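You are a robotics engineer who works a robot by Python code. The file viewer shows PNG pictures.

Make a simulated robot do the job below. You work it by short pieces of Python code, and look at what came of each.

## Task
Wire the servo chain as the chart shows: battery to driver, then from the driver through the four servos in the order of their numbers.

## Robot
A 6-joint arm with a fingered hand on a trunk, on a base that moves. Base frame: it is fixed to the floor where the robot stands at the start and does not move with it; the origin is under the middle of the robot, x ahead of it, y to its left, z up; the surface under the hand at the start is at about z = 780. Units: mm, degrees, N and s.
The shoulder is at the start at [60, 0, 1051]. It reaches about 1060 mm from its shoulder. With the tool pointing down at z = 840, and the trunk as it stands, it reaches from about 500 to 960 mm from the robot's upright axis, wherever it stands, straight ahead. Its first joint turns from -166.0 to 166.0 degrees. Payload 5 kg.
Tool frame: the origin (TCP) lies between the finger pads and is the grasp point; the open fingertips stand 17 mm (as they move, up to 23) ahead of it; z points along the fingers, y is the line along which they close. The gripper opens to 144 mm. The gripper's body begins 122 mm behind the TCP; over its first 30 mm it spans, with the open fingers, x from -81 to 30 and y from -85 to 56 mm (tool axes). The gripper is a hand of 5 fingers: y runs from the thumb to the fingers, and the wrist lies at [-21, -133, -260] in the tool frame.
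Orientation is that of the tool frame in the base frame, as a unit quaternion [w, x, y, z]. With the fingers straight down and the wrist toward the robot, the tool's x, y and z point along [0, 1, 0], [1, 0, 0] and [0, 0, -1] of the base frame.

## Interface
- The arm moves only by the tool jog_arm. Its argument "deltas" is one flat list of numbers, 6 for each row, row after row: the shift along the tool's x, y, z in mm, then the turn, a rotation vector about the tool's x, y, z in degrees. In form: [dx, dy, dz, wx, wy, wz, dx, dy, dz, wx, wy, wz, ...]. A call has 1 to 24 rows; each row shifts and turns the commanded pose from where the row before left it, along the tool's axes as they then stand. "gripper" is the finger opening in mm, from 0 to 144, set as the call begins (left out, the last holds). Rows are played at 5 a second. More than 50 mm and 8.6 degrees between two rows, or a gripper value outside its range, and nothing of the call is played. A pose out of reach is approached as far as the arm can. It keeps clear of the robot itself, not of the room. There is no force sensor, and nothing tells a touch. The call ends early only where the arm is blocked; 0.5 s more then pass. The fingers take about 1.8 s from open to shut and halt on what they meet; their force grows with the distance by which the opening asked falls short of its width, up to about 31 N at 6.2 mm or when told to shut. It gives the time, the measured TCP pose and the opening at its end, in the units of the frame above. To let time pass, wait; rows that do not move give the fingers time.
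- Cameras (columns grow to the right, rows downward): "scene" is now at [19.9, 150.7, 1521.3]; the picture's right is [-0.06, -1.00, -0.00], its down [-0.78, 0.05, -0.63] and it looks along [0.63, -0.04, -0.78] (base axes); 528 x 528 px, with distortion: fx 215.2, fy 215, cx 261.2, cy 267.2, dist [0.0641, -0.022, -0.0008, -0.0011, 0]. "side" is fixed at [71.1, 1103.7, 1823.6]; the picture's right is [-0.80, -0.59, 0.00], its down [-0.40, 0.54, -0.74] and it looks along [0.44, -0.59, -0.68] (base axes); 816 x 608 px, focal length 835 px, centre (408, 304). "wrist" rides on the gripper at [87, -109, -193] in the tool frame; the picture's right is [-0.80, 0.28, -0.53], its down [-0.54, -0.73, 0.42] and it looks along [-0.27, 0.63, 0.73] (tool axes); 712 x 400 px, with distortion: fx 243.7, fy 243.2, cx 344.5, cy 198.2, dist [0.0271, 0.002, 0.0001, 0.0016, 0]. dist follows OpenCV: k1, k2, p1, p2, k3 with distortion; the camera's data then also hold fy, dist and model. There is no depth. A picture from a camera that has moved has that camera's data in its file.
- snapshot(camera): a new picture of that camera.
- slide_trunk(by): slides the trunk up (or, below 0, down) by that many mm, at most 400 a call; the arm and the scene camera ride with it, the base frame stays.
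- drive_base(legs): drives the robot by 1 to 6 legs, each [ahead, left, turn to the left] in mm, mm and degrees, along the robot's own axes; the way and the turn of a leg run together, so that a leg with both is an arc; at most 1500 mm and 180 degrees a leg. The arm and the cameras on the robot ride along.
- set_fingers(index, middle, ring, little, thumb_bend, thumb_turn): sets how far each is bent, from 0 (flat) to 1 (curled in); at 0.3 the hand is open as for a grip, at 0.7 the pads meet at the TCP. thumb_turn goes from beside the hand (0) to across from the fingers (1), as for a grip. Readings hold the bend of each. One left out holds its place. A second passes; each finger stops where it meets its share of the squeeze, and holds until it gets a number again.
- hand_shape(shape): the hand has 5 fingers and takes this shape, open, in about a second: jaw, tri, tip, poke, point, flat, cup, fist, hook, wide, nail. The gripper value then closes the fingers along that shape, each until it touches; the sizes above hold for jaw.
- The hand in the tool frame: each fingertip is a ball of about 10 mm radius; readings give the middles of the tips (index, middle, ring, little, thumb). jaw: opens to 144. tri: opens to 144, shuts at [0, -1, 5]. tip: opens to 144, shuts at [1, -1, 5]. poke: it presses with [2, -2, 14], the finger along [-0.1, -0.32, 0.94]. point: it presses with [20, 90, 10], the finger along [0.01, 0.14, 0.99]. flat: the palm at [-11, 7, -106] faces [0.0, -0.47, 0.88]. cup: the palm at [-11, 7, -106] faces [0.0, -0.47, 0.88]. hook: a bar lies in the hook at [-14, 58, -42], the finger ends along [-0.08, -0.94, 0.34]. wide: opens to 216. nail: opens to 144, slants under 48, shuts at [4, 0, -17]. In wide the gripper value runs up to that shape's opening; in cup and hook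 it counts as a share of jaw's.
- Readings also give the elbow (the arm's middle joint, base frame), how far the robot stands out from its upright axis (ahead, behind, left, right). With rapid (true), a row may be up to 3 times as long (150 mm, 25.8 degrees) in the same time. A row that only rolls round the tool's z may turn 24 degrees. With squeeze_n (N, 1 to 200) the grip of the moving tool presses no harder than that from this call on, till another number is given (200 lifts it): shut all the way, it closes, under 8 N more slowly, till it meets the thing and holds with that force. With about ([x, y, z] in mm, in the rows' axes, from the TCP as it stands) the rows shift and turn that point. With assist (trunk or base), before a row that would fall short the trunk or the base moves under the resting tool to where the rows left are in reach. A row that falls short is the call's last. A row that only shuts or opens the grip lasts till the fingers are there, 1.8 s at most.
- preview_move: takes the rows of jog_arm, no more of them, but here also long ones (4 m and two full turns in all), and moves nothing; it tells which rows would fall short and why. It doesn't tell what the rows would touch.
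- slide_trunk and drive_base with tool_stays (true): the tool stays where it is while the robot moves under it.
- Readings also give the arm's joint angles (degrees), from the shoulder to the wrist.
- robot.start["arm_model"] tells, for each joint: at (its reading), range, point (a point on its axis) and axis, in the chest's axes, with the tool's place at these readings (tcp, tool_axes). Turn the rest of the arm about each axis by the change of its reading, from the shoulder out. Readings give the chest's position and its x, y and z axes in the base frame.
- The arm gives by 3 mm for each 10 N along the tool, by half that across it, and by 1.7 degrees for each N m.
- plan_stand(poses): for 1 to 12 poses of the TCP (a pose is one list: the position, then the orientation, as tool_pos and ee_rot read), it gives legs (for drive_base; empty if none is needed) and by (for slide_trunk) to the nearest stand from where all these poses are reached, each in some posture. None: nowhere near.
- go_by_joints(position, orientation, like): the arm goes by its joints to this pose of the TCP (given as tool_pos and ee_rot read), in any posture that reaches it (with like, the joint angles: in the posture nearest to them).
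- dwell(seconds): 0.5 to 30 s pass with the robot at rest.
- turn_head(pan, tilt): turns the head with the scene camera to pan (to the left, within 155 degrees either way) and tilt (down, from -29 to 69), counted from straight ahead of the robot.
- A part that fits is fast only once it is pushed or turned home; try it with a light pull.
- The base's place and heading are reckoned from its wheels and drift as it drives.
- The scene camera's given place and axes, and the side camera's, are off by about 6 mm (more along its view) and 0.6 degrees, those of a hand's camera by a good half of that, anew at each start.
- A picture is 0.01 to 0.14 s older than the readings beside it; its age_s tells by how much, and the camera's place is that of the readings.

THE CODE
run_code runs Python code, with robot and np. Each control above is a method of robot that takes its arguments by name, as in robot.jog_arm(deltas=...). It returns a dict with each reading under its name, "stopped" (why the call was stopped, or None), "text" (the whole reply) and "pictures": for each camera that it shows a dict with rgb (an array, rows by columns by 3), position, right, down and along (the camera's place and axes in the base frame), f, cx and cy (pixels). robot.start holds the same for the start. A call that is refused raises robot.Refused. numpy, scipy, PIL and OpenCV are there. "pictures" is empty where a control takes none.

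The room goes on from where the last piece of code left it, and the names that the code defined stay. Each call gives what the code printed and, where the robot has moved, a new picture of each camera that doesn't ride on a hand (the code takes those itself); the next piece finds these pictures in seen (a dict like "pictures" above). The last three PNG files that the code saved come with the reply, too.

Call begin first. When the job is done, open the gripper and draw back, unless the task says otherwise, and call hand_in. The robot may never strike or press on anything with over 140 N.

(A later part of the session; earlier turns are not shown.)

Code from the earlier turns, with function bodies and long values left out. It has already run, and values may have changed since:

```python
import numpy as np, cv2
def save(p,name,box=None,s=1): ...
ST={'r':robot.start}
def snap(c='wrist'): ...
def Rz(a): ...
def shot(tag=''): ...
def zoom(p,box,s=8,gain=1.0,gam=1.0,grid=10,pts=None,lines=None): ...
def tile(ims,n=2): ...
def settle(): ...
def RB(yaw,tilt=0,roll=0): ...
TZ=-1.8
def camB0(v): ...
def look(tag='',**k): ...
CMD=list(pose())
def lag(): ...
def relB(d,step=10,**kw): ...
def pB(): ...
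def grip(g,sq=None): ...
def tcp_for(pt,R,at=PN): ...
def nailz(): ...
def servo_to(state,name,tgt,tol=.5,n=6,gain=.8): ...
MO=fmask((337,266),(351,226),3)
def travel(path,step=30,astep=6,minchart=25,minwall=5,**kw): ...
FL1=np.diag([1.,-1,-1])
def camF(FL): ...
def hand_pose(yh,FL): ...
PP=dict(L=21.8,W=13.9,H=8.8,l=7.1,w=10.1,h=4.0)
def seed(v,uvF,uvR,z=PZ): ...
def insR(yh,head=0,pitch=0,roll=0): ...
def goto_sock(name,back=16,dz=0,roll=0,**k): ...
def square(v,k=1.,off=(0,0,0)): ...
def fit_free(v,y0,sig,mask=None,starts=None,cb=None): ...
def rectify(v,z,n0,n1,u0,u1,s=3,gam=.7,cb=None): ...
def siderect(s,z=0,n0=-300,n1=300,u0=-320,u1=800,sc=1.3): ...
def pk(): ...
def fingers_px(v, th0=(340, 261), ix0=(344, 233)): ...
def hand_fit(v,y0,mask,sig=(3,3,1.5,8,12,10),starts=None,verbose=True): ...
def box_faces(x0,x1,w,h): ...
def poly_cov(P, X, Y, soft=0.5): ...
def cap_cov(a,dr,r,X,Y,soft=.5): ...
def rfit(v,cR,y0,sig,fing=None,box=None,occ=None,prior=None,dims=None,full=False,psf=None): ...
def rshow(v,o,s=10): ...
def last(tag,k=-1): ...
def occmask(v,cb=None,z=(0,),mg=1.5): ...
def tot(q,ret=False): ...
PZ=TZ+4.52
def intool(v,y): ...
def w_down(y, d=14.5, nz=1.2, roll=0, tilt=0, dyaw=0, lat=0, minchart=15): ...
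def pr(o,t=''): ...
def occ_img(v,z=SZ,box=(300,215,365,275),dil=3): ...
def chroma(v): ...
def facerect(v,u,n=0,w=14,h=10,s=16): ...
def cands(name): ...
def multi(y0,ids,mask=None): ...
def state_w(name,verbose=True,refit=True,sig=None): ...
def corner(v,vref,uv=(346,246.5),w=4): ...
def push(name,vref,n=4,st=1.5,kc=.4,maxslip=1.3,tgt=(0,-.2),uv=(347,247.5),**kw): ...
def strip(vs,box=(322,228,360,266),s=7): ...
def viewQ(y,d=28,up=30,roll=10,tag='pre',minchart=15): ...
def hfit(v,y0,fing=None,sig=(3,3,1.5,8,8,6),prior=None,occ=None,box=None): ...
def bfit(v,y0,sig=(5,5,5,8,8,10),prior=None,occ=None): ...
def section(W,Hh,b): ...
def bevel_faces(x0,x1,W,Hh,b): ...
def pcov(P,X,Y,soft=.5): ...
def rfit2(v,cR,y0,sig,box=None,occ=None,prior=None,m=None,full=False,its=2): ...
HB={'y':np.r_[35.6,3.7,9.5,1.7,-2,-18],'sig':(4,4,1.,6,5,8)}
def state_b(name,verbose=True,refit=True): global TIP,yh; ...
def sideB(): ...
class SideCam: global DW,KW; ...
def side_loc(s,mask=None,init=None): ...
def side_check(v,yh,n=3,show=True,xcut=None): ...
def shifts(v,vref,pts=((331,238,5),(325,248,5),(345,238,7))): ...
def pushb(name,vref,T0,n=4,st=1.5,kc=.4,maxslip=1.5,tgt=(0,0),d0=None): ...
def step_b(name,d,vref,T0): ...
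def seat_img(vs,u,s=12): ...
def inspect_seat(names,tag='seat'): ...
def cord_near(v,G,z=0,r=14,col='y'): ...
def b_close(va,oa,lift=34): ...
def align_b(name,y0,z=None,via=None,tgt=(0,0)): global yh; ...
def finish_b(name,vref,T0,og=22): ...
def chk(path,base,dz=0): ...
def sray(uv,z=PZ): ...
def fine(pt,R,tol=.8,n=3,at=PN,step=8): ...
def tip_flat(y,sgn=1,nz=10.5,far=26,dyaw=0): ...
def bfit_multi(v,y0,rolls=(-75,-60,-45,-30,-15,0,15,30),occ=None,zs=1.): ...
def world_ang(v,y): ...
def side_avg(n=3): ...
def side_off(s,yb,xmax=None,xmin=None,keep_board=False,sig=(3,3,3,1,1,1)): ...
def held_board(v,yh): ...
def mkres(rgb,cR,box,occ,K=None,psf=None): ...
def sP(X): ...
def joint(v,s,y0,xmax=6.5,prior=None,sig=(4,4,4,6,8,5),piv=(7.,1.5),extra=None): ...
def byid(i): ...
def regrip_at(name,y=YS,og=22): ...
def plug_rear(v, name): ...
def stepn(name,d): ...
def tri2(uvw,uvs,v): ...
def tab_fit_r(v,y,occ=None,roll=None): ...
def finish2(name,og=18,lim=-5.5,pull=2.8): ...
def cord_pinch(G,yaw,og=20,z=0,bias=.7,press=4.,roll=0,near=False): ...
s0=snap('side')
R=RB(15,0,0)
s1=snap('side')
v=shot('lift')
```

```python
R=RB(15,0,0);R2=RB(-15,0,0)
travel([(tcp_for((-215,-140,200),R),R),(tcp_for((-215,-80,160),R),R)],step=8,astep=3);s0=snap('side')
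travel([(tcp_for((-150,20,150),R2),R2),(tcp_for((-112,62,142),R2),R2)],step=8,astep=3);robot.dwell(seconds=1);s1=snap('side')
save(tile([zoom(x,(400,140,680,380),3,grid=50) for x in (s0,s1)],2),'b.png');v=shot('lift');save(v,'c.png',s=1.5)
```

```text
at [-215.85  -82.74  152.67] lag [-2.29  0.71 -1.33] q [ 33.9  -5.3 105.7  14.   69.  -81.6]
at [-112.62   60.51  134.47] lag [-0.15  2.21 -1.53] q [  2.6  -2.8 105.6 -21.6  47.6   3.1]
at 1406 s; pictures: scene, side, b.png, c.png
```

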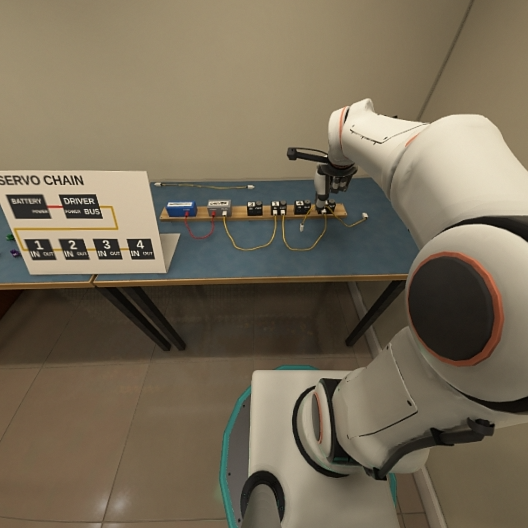

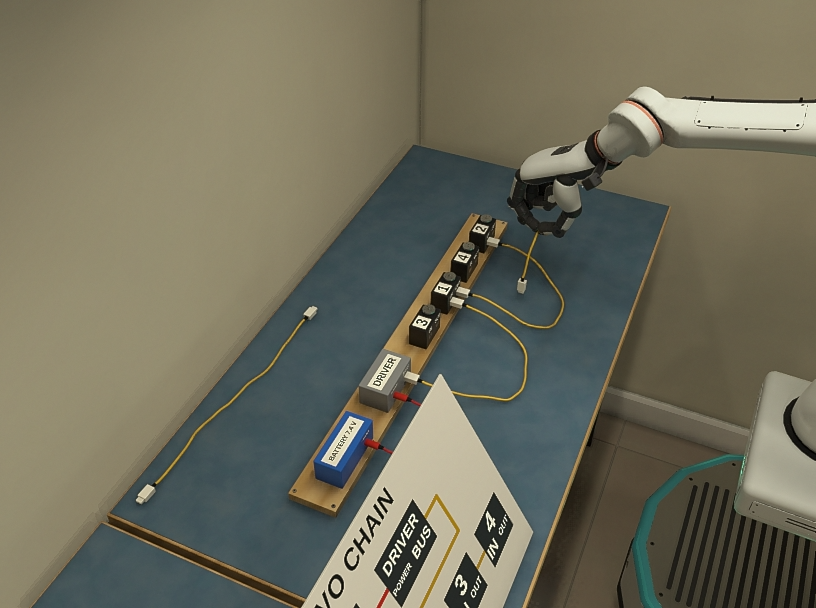

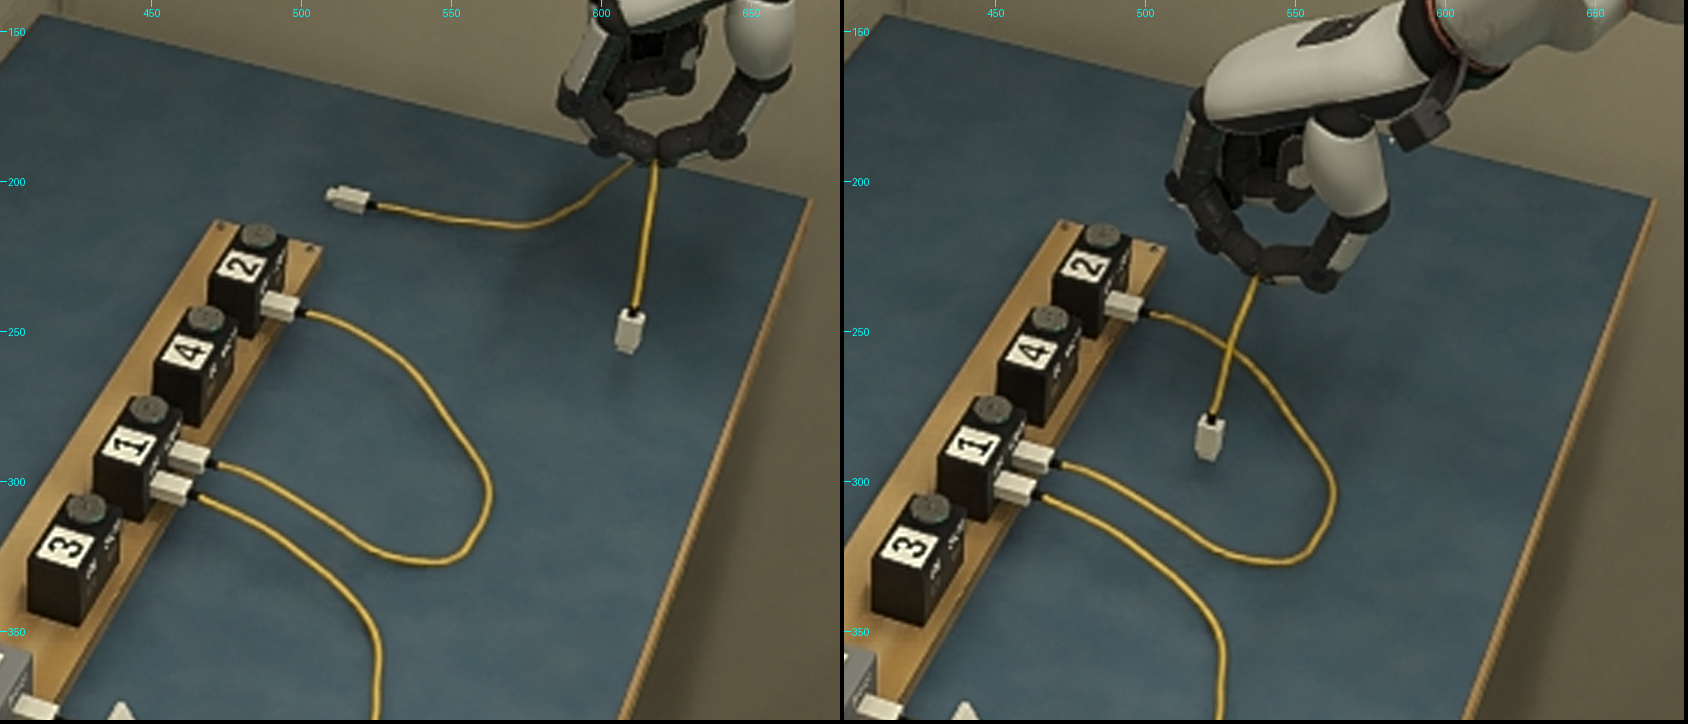

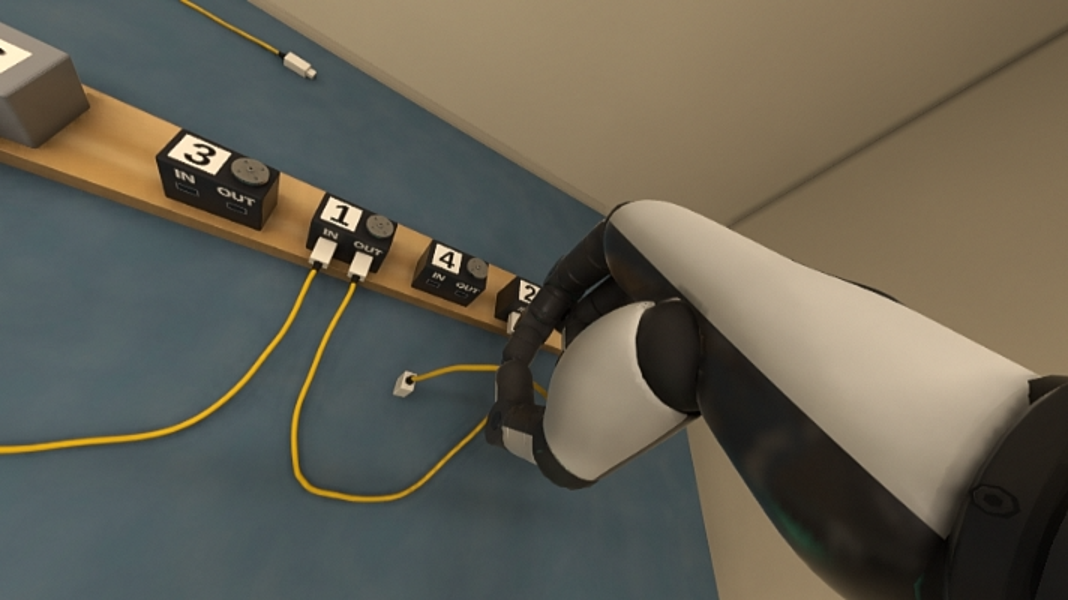

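```python
b,_=tri2((274,252.5),(522.5,279),v);print(b,_,nailz())
p0=nailz();drop=p0[2]-(b[2]-33);print('drop',drop)
zt=drop+TZ
dxy=np.array([-88,112])-b[:2];print(dxy)
st=np.r_[p0[:2]+dxy,zt+6];print(st)
R=RB(-22,0,0)
travel([(tcp_for(st+[0,0,15],R),R),(tcp_for(st,R),R)],step=6,astep=3)
path=[]
for f,zz in [(.12,.93),(.35,.78),(.6,.58),(.82,.35),(1,.11)]:
    p=st+np.array([-.36,-.93,0])*f*88;p[2]=zt*zz;path.append((tcp_for(p,R),R))
travel(path,step=6);print(nailz());v=shot('lay');save(v,'c.png',s=1.5)
```

```text
[-101.6   97.7   50. ] 1.3 [-112.18   64.18  140.49]
drop 123.48963493949498
[13.6 14.3]
[-98.58  78.48 127.69]
at [-99.78  76.17 120.77] lag [-0.27  1.31 -0.92] q [ -1.9   0.  104.6 -32.7  49.1  20.2]
at [-132.39   -3.72    6.47] lag [-1.21  3.26 -0.92] q [  9.    1.7 119.4 -24.3  27.1  18.3]
[-131.48   -0.1    12.47]
at 1415 s; pictures: scene, side, c.png
```

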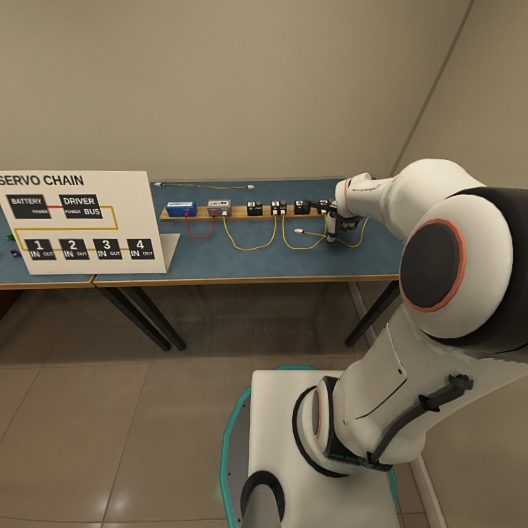

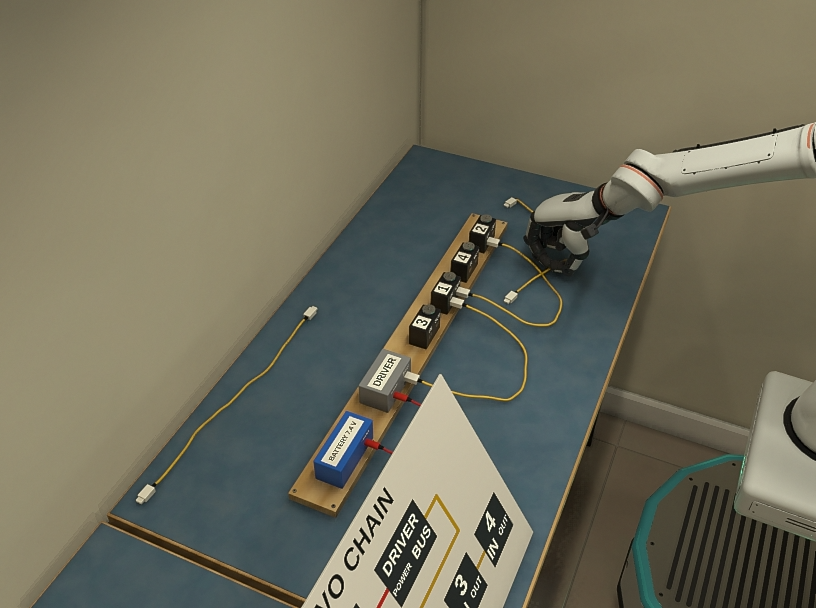

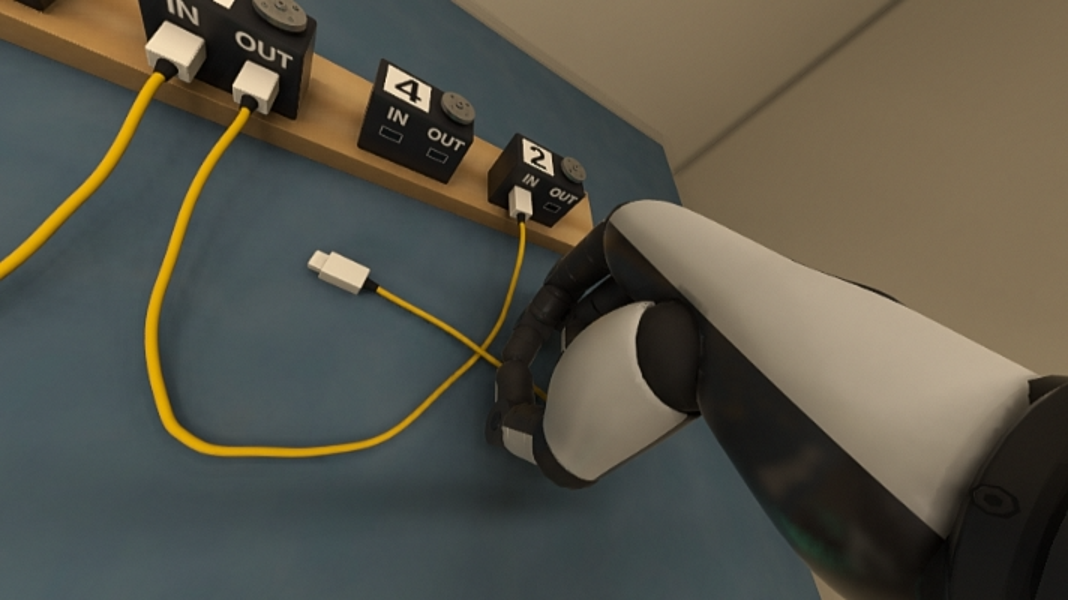

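```python
grip(20,8);relB([0,0,50],step=8);travel([((-200,-20,150),RB(-60,0,5))],step=15)
s=side_avg(3);v=look('map',mask=MO,verbose=True);save(siderect(s,2,-310,100,-320,420,2),'b.png');save(rectify(v,2,-250,100,-300,150,2.5),'c.png')
```

```text
at [-200.04  -21.52  147.57] lag [-0.04 -1.52 -2.43] q [  3.9  -7.  106.7 -49.9  74.9  42.6]
loc 690 med 0.19 [0.11, -0.1, 0.11, -0.03, 0.1, 0.02] tcp [-199.84, -21.21, 147.34]
at 1421 s; pictures: scene, side, b.png, c.png
```

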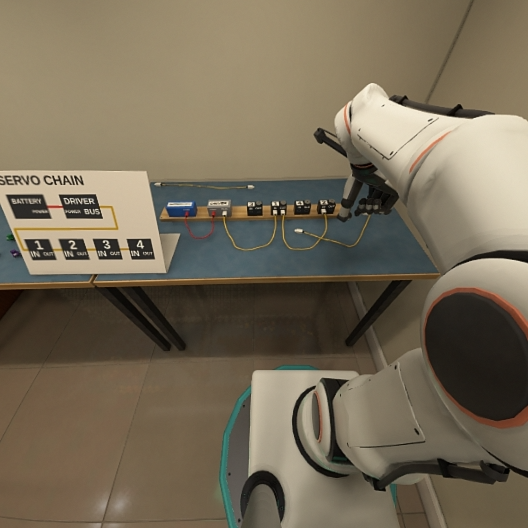

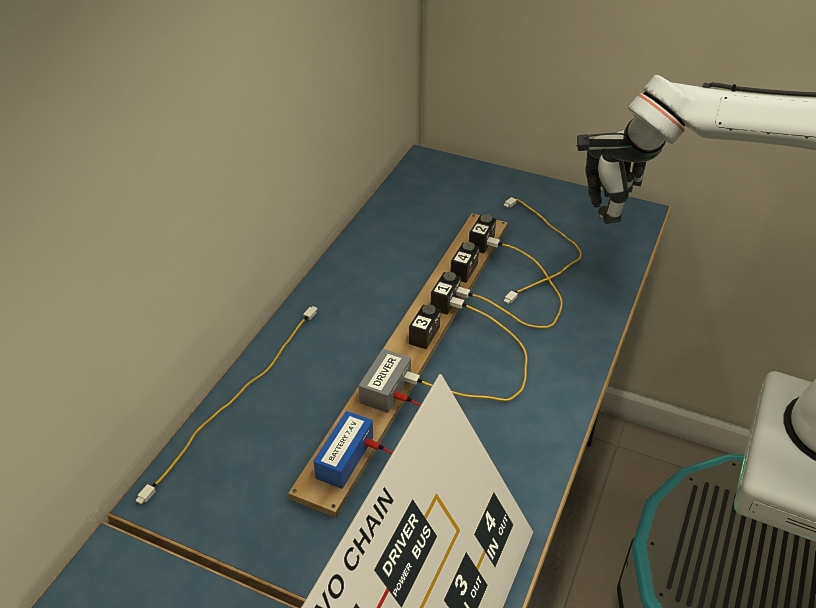

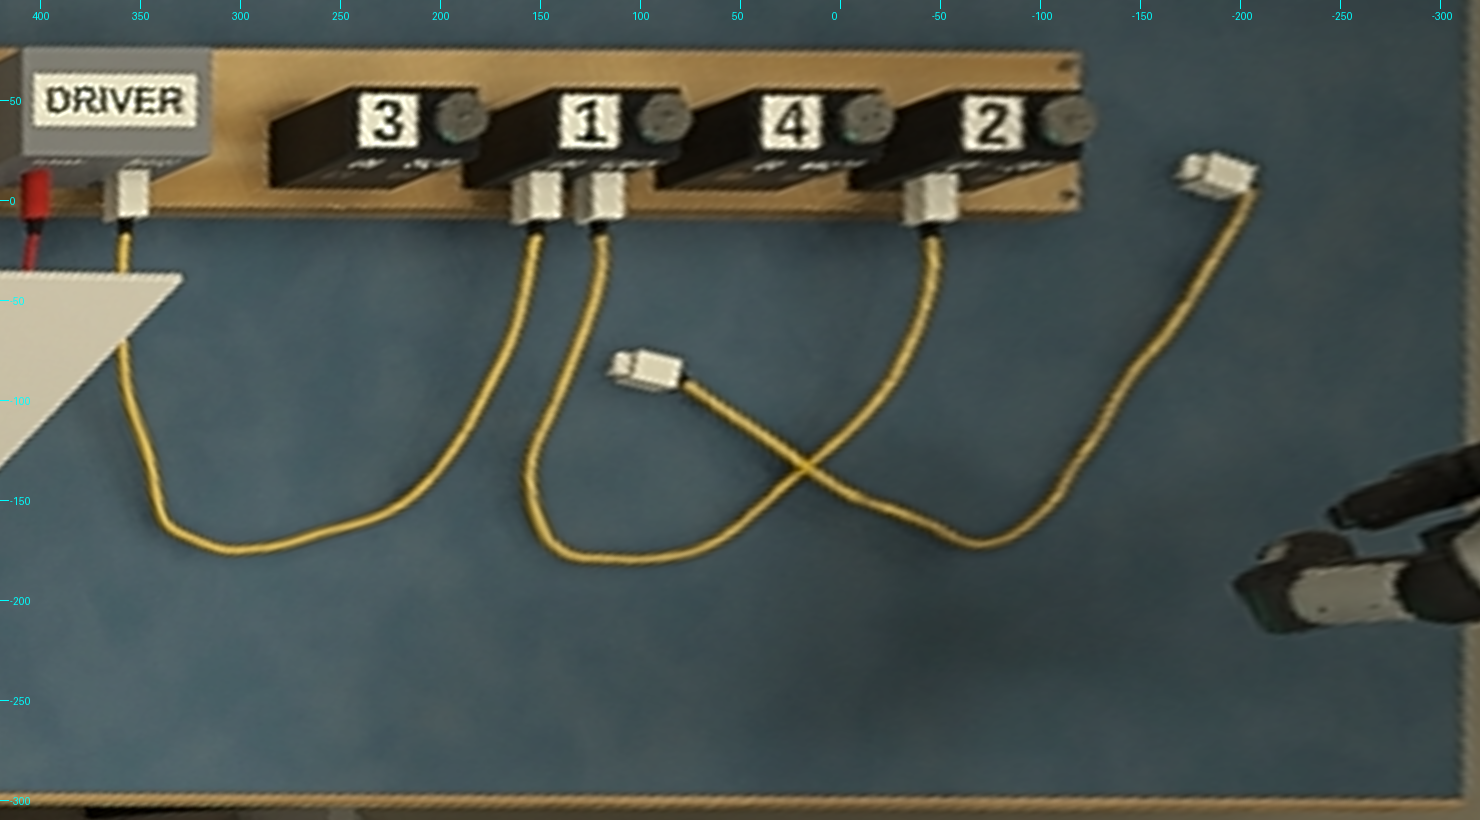

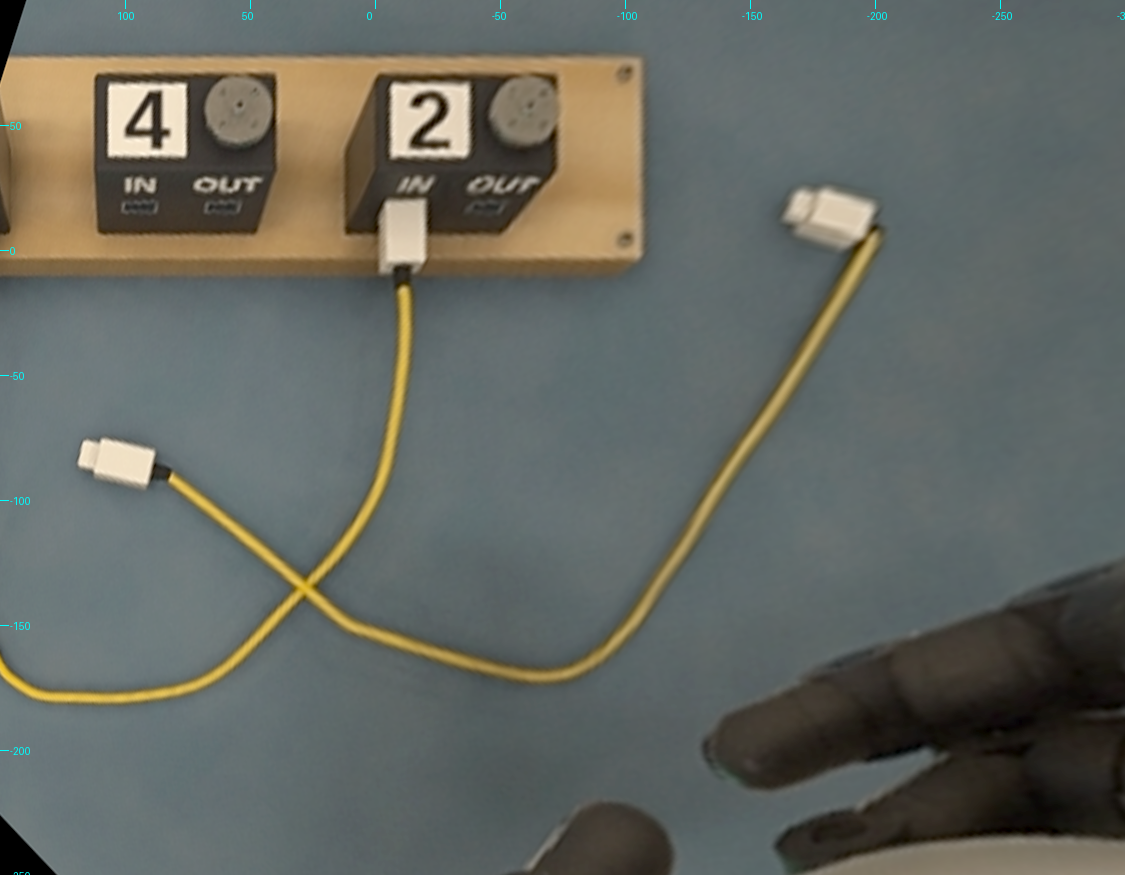

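```python
save(cord_pinch([-34,-176],-115,press=3.),'b.png')
R=RB(-100,0,0);p=nailz()
travel([(tcp_for((-60,-173,8),CMD[1]),CMD[1]),(tcp_for((-112,-168,8),R),R)],step=5,astep=2)
v=shot('drag');save(v,'c.png',s=1.5)
```

```text
at [ -37.53 -171.71    3.57] lag [ 0.04  3.18 -4.43] q [ 10.8  45.7  56.1 -69.6 106.5  73. ]
cord [ -34.57 -177.      0.  ] 150.14920891952877 56
cord [ -35.15 -178.08    0.  ] 151.7499353833967 61
down [ -35.54 -177.66   -1.5 ] [-0.01  1.82  3.68]
0.0 [ -34.56 -178.12    9.66]
at [-115.37 -165.08   -2.93] lag [ 0.36  2.77 -4.93] q [ 11.9  26.   88.5 -63.3  81.3  79.2]
at 1446 s; pictures: scene, side, b.png, c.png
```

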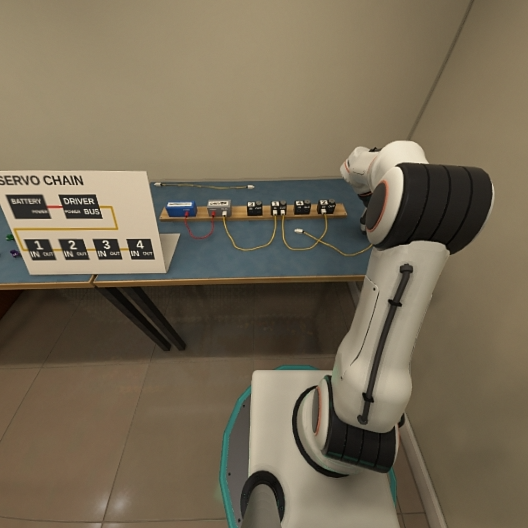

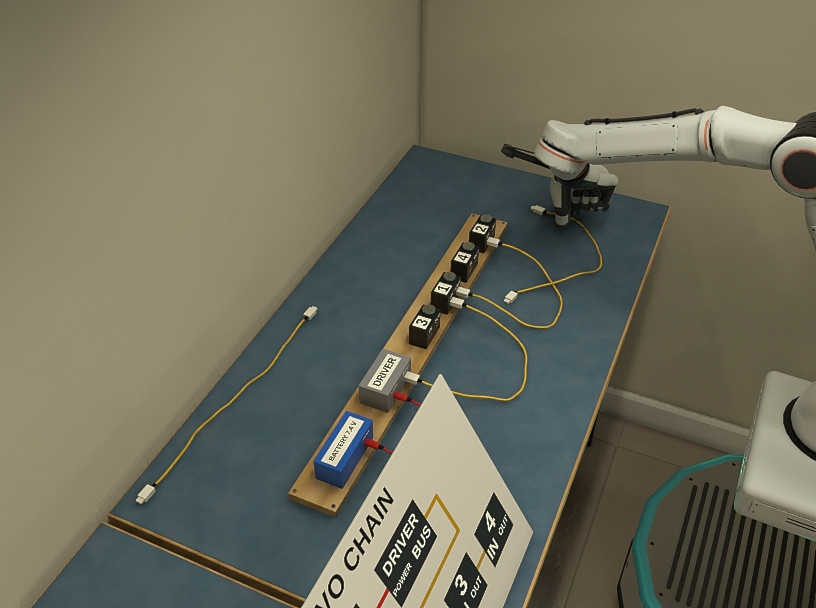

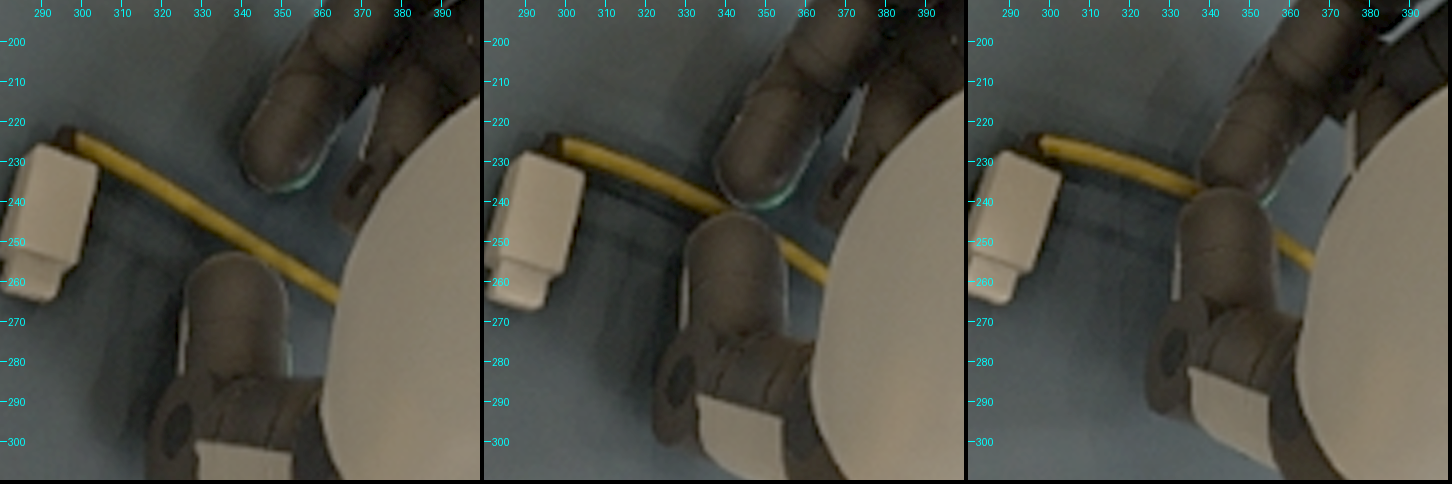

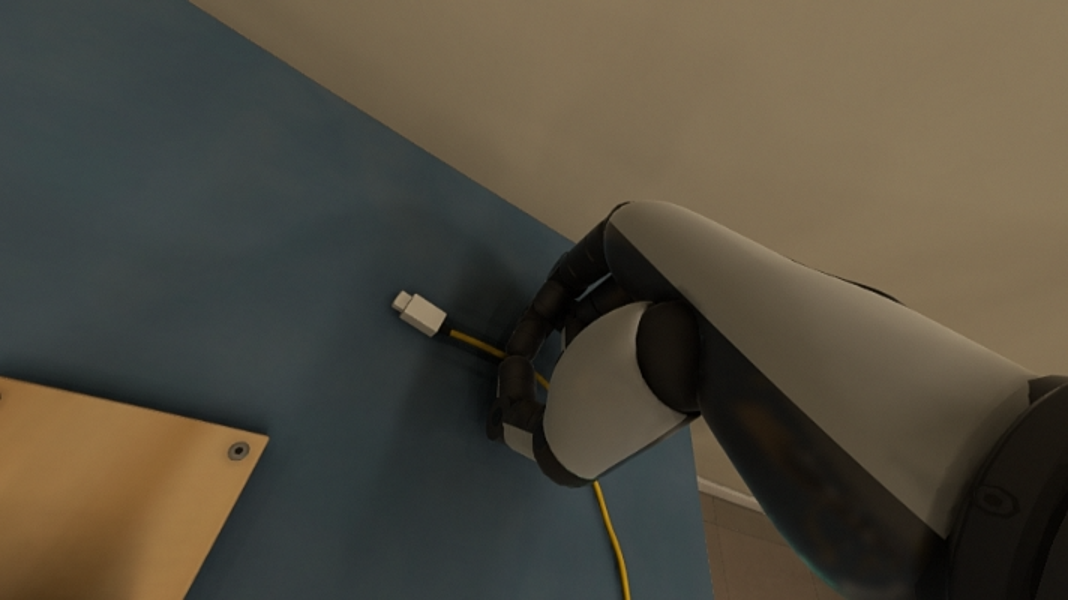

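```python
grip(24,8);relB([0,0,25],step=6);settle()
v,o=viewQ(np.r_[-45,-178,PZ,-10,0,0],roll=10)
for r0 in (0,-30,30):
    o2=rfit(v,camB0(v),np.r_[o['y'][:2],PZ+2*abs(r0)/30,o['y'][3],0,r0],[4,4,1.5,8,4,30],occ=MO,full=True);print(r0,np.round(o2['y'],1),o2['rms'])
save(zoom(v,(260,190,380,310),7,gam=.6),'b.png')
```

```text
at [ -82.11 -168.05   19.27] lag [-0.08  2.86 -4.74] q [ 15.8  30.5  75.7 -53.1  86.1  65.7]
 roll 0 inl 81 of 98 med 0.08 [ -40.09 -182.21    2.71   -6.44   -0.16   -0.03]
 roll 90 inl 43 of 61 med 0.20 [ -38.63 -183.1     5.15   -7.52   -0.12   90.95]
[ -39.97 -182.17    2.72   -6.32   -0.     -0.01] rms 5.7
0 [ -39.9 -182.1    3.    -6.1   -0.6   -1. ] 5.653788572943302
-30 [ -39.4 -181.8    4.7   -4.5   -0.6  -26.6] 8.384858674272731
30 [ -39.8 -182.1    4.    -8.7    6.6   35.7] 8.8019362890314
at 1452 s; pictures: scene, side, b.png
```

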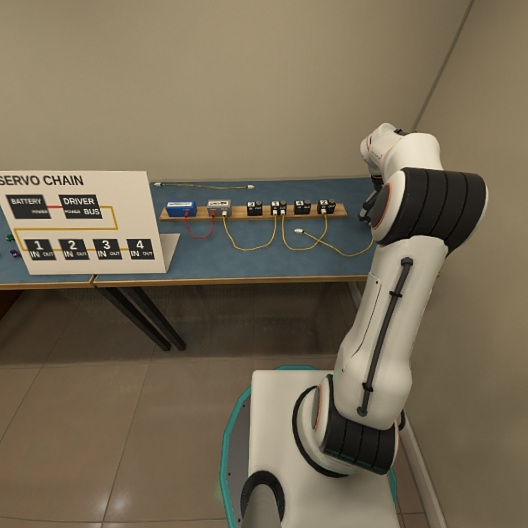

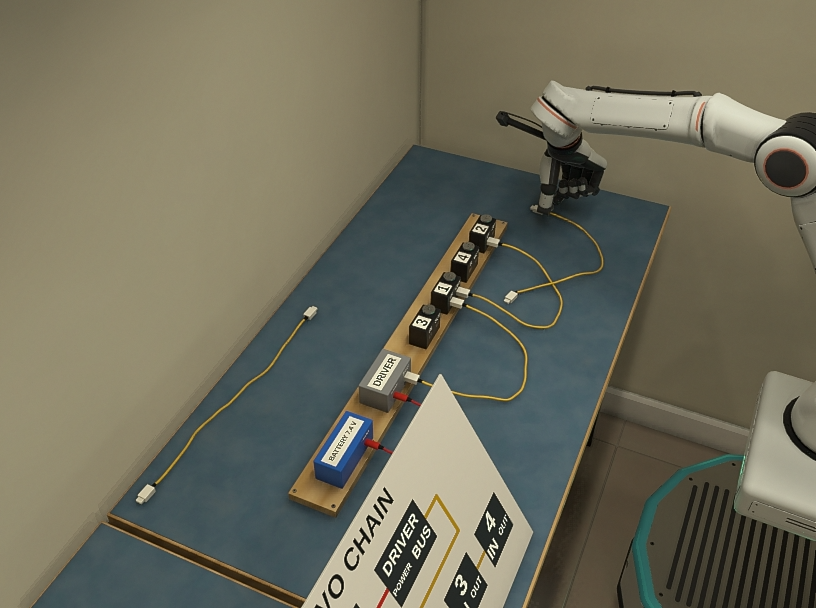

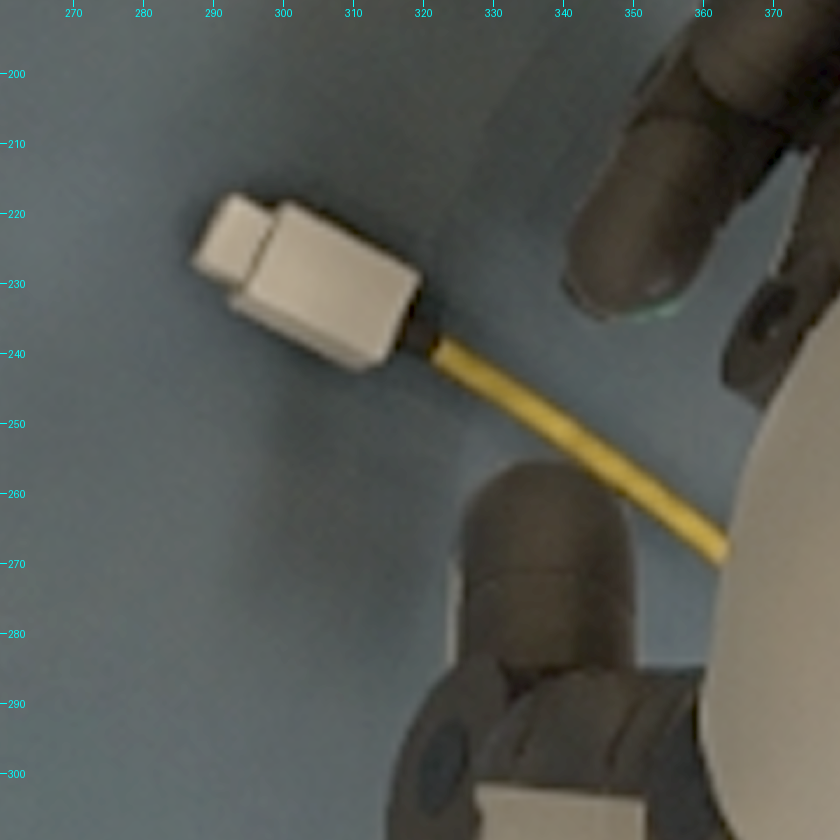

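```python
va,oa=w_down(o['y'],d=28.7,nz=1.0,roll=12)
def b_close2(va,oa,lift=34):
    grip(0,8);settle();vb=shot('pick b');y0=intool(va,oa['y']);y0[0]=34.5;y0[1]+=2;y0[2]=7.5;y0[5]-=5
    ob=bfit(vb,y0,sig=(3,3,.15,8,4,10));pr(ob,'shut')
    relB([0,0,lift],step=5);settle();settle();vc=shot('pick c');oc=bfit(vc,ob['y'],sig=(3,3,.15,8,5,10));pr(oc,'lift')
    return vb,vc,oc
vb,vc,oc=b_close2(va,oa)
save(tile([zoom(x,(285,205,365,275),7,gam=.6) for x in (va,vb,vc)],3),'b.png')
```

```text
at [ -71.14 -175.33   10.27] lag [ 0.96  2.52 -1.76] q [ 17.2  31.9  74.8 -49.7  82.2  62.2]
nail [ -68.53 -180.2     4.68] lag [-0.77  0.9   3.87] plug [ -39.65 -182.05    2.72   -6.42] rms 6.1 in tool [ 32.61   1.37   4.13   0.13   0.43 -11.12]
shut [35.0, 2.1, 7.5, 2.2, 0.7, -14.0] rms 5.1 fing [] gap 0.2
lift [35.7, 2.1, 7.5, 1.9, -0.9, -17.9] rms 4.6 fing [] gap 0.2
at 1465 s; pictures: scene, side, b.png
```

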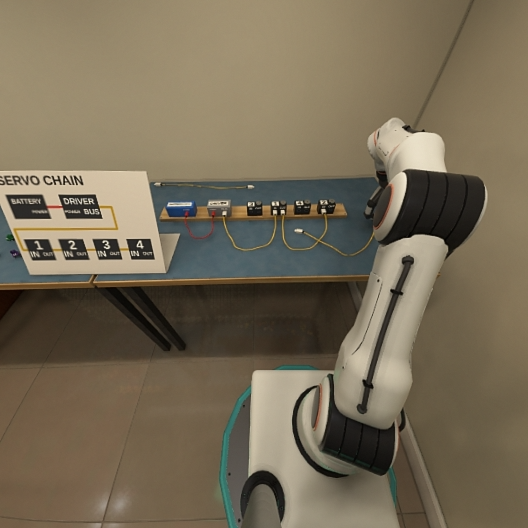

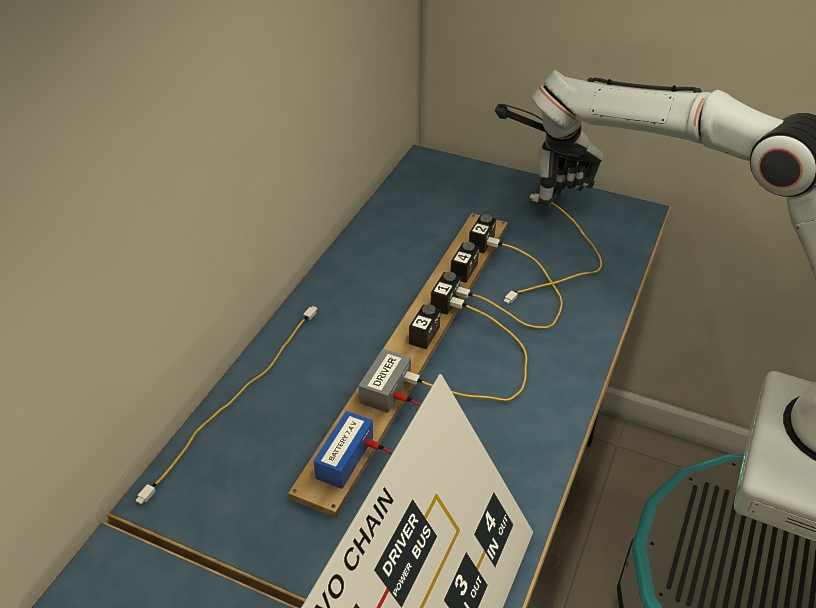

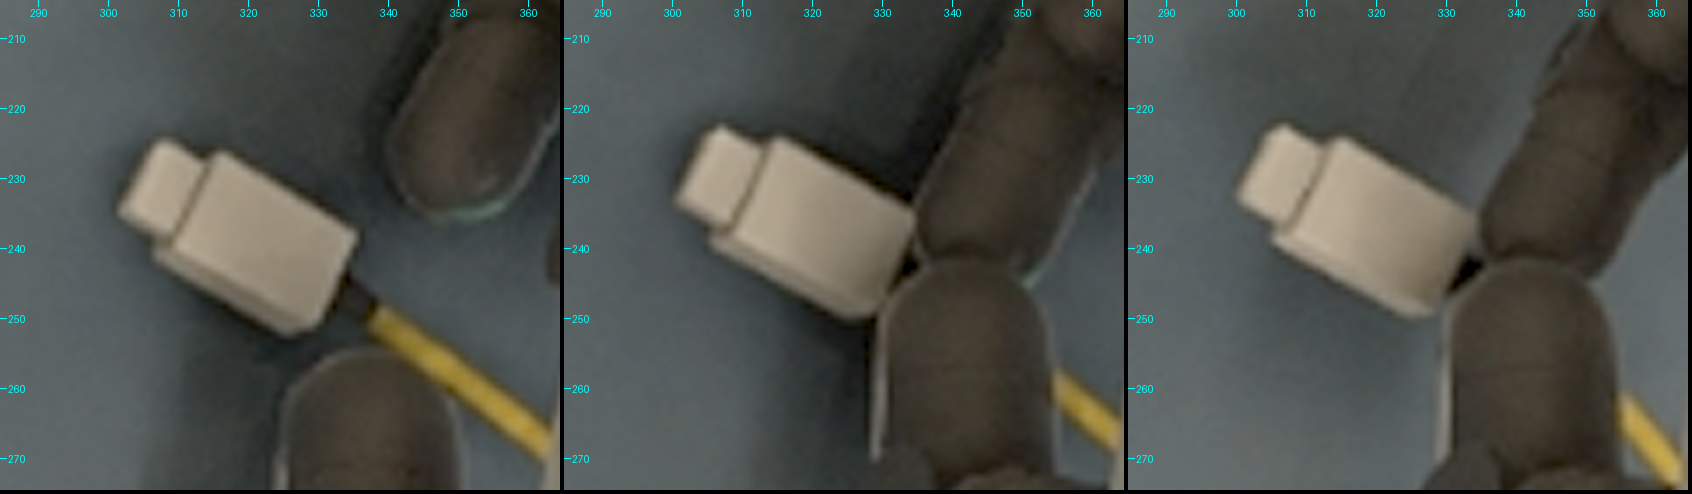

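```python
def along_ray(y0,z):
    y0=np.array(y0,float);y0[:3]=y0[:3]+(y0[:3]-camF(FL1)[0])*(z-y0[2])/(y0[2]-camF(FL1)[0][2]);return y0
y0=along_ray(oc['y'],4.5);yh=y0
HB.update(y=y0.copy(),prior=y0.copy(),sig=(4,4,.15,6,4,8))
R=insR(yh);Fh,Rh=hand_pose(yh,FL1);T=Fh+Rh[:,0]*PP['l']
travel([(tcp_for([-36,-110,40],R,T),R),(tcp_for([-33,-36,40],R,T),R)],step=7,astep=2)
v,e=state_b('2OUT');s=side_avg(4)
yj,im=joint(v,s,HB['y'],xmax=4.6,piv=(4.5,3));print(np.round(held_board(v,yj),1));save(im,'b.png');save(v,'c.png',s=1.5)
```

```text
at [-74.75 -32.26  31.87] lag [ 0.13  1.75 -4.64] q [  6.8  26.2  79.3 -46.1  89.1  61.9]
521 tip [-33.3, -4.1, -1.5] ypr [-0.1, 0.6, 1.4] yh [34.9, 0.3, 4.5, 1.6, -0.8, -16.4] tcp [-75.7, -2.1, -4.6] rms 4.6 lag [0.0, 1.8, -4.6]
joint [35.6, 0.9, 5.5, 3.0, -3.2, -17.8] sd [0.1, 0.2, 0.2, 1.0, 1.5, 1.3] rms [ 4.8 16. ] pivot z 4.1
[-39.9 -33.7  34.9   0.6  -2.1   0.1]
at 1471 s; pictures: scene, side, b.png, c.png
```

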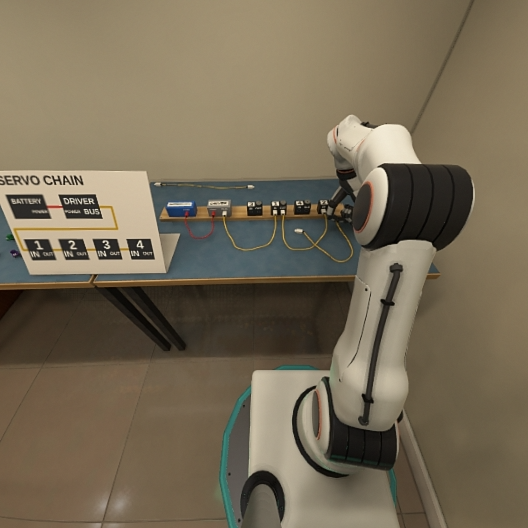

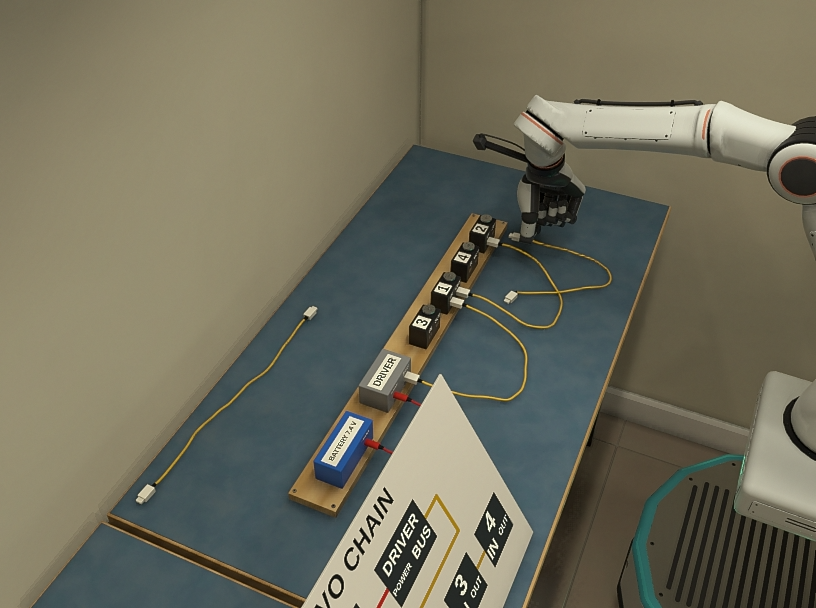

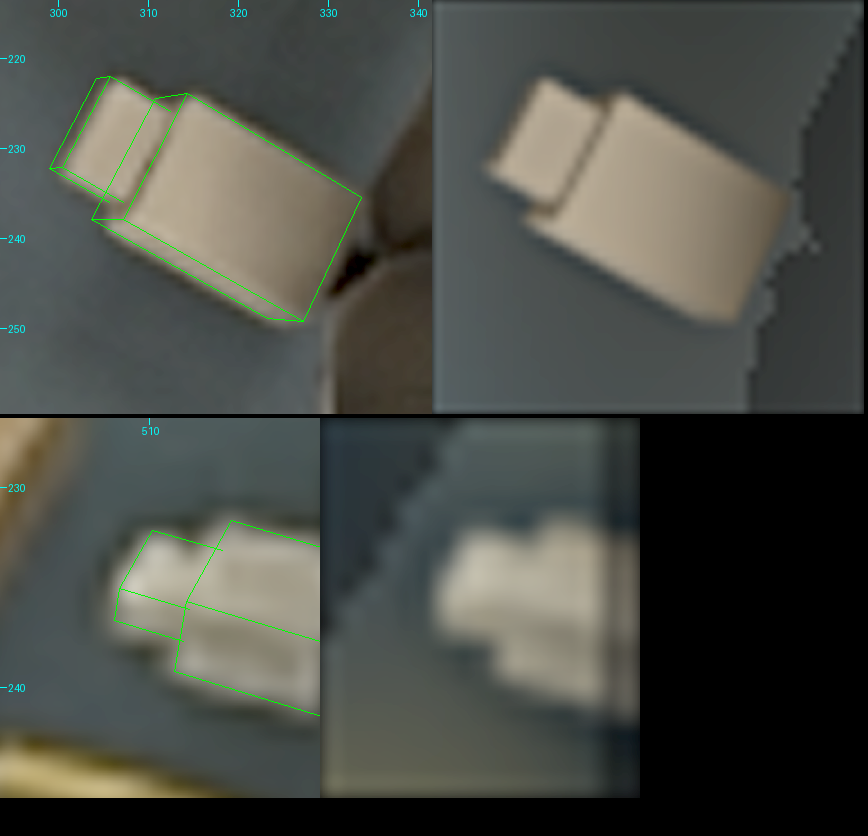

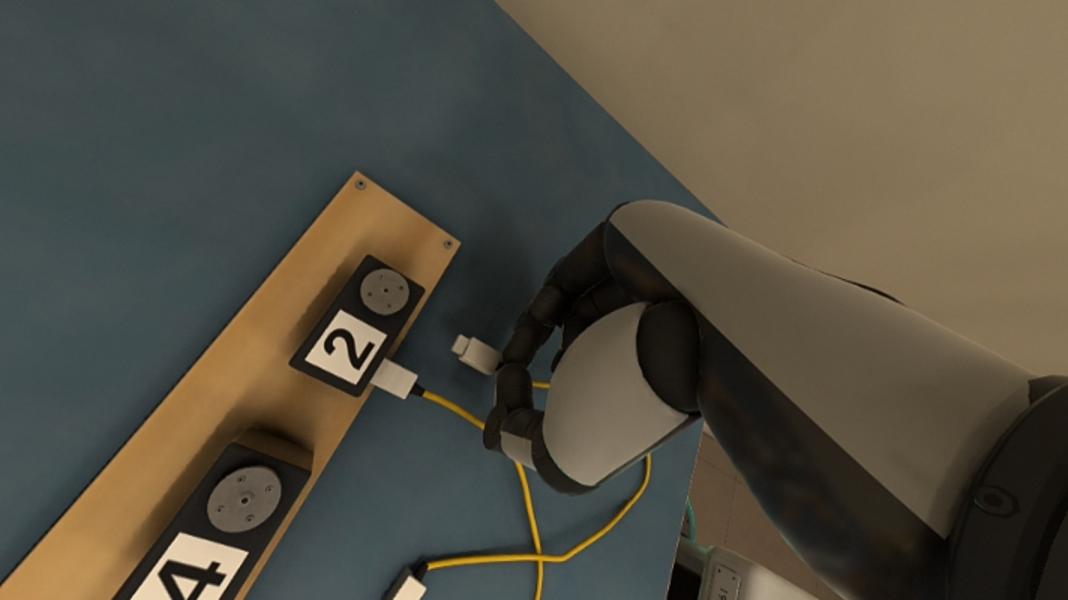

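```python
def mask_yel(s):
    I=s['rgb'].astype(float);m=((I[...,0]+I[...,1])/2-I[...,2]>45).astype(np.uint8);m=cv2.dilate(m,np.ones((5,5),np.uint8))
    def f(occ): occ|=m
    return f
yj,im=joint(v,s,yj,xmax=5.5,piv=(4.5,2),extra=mask_yel(s));print(np.round(held_board(v,yj),1))
HB.update(y=yj.copy(),prior=yj.copy(),sig=(3,3,.1,5,1.5,2))
v,e=state_b('2OUT');square(v)
v,e=servo_to(state_b,'2OUT',[-24,0,0],tol=.8,n=2)
s=side_avg(4);yj2,im=joint(v,s,HB['y'],xmax=5.5,piv=(4.5,2),extra=mask_yel(s));print(np.round(held_board(v,yj2),1));save(im,'c.png')
```

```text
joint [35.6, 0.9, 5.5, 2.7, -2.6, -17.6] sd [0.1, 0.2, 0.2, 1.0, 1.4, 1.2] rms [4.8 7.7] pivot z 4.4
[-40.  -33.7  34.9   0.5  -1.4   0.2]
522 tip [-32.8, -3.8, -0.3] ypr [0.2, -0.6, 0.7] yh [35.3, 0.8, 5.5, 2.2, -1.9, -17.1] tcp [-75.7, -2.1, -4.6] rms 4.6 lag [0.0, 1.8, -4.6]
523 tip [-32.2, -3.9, 0.2] ypr [0.1, 0.4, 0.1] yh [35.3, 0.8, 5.5, 2.0, -1.6, -17.2] tcp [-75.1, -2.2, -3.6] rms 5.1 lag [0.5, 3.4, -5.4]
524 tip [-24.4, -0.4, 0.6] ypr [0.3, -0.0, 0.2] yh [35.3, 0.8, 5.5, 2.3, -2.0, -17.1] tcp [-67.3, 1.3, -3.3] rms 5.0 lag [-0.5, 2.3, -3.6]
joint [35.2, 0.7, 5.2, 2.0, -1.0, -17.4] sd [0.2, 0.2, 0.3, 1.0, 1.6, 1.4] rms [ 5.1 10.8] pivot z 4.8
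[-31.9 -30.4  35.5   0.3   1.   -0.1]
at 1474 s; pictures: scene, side, c.png
```

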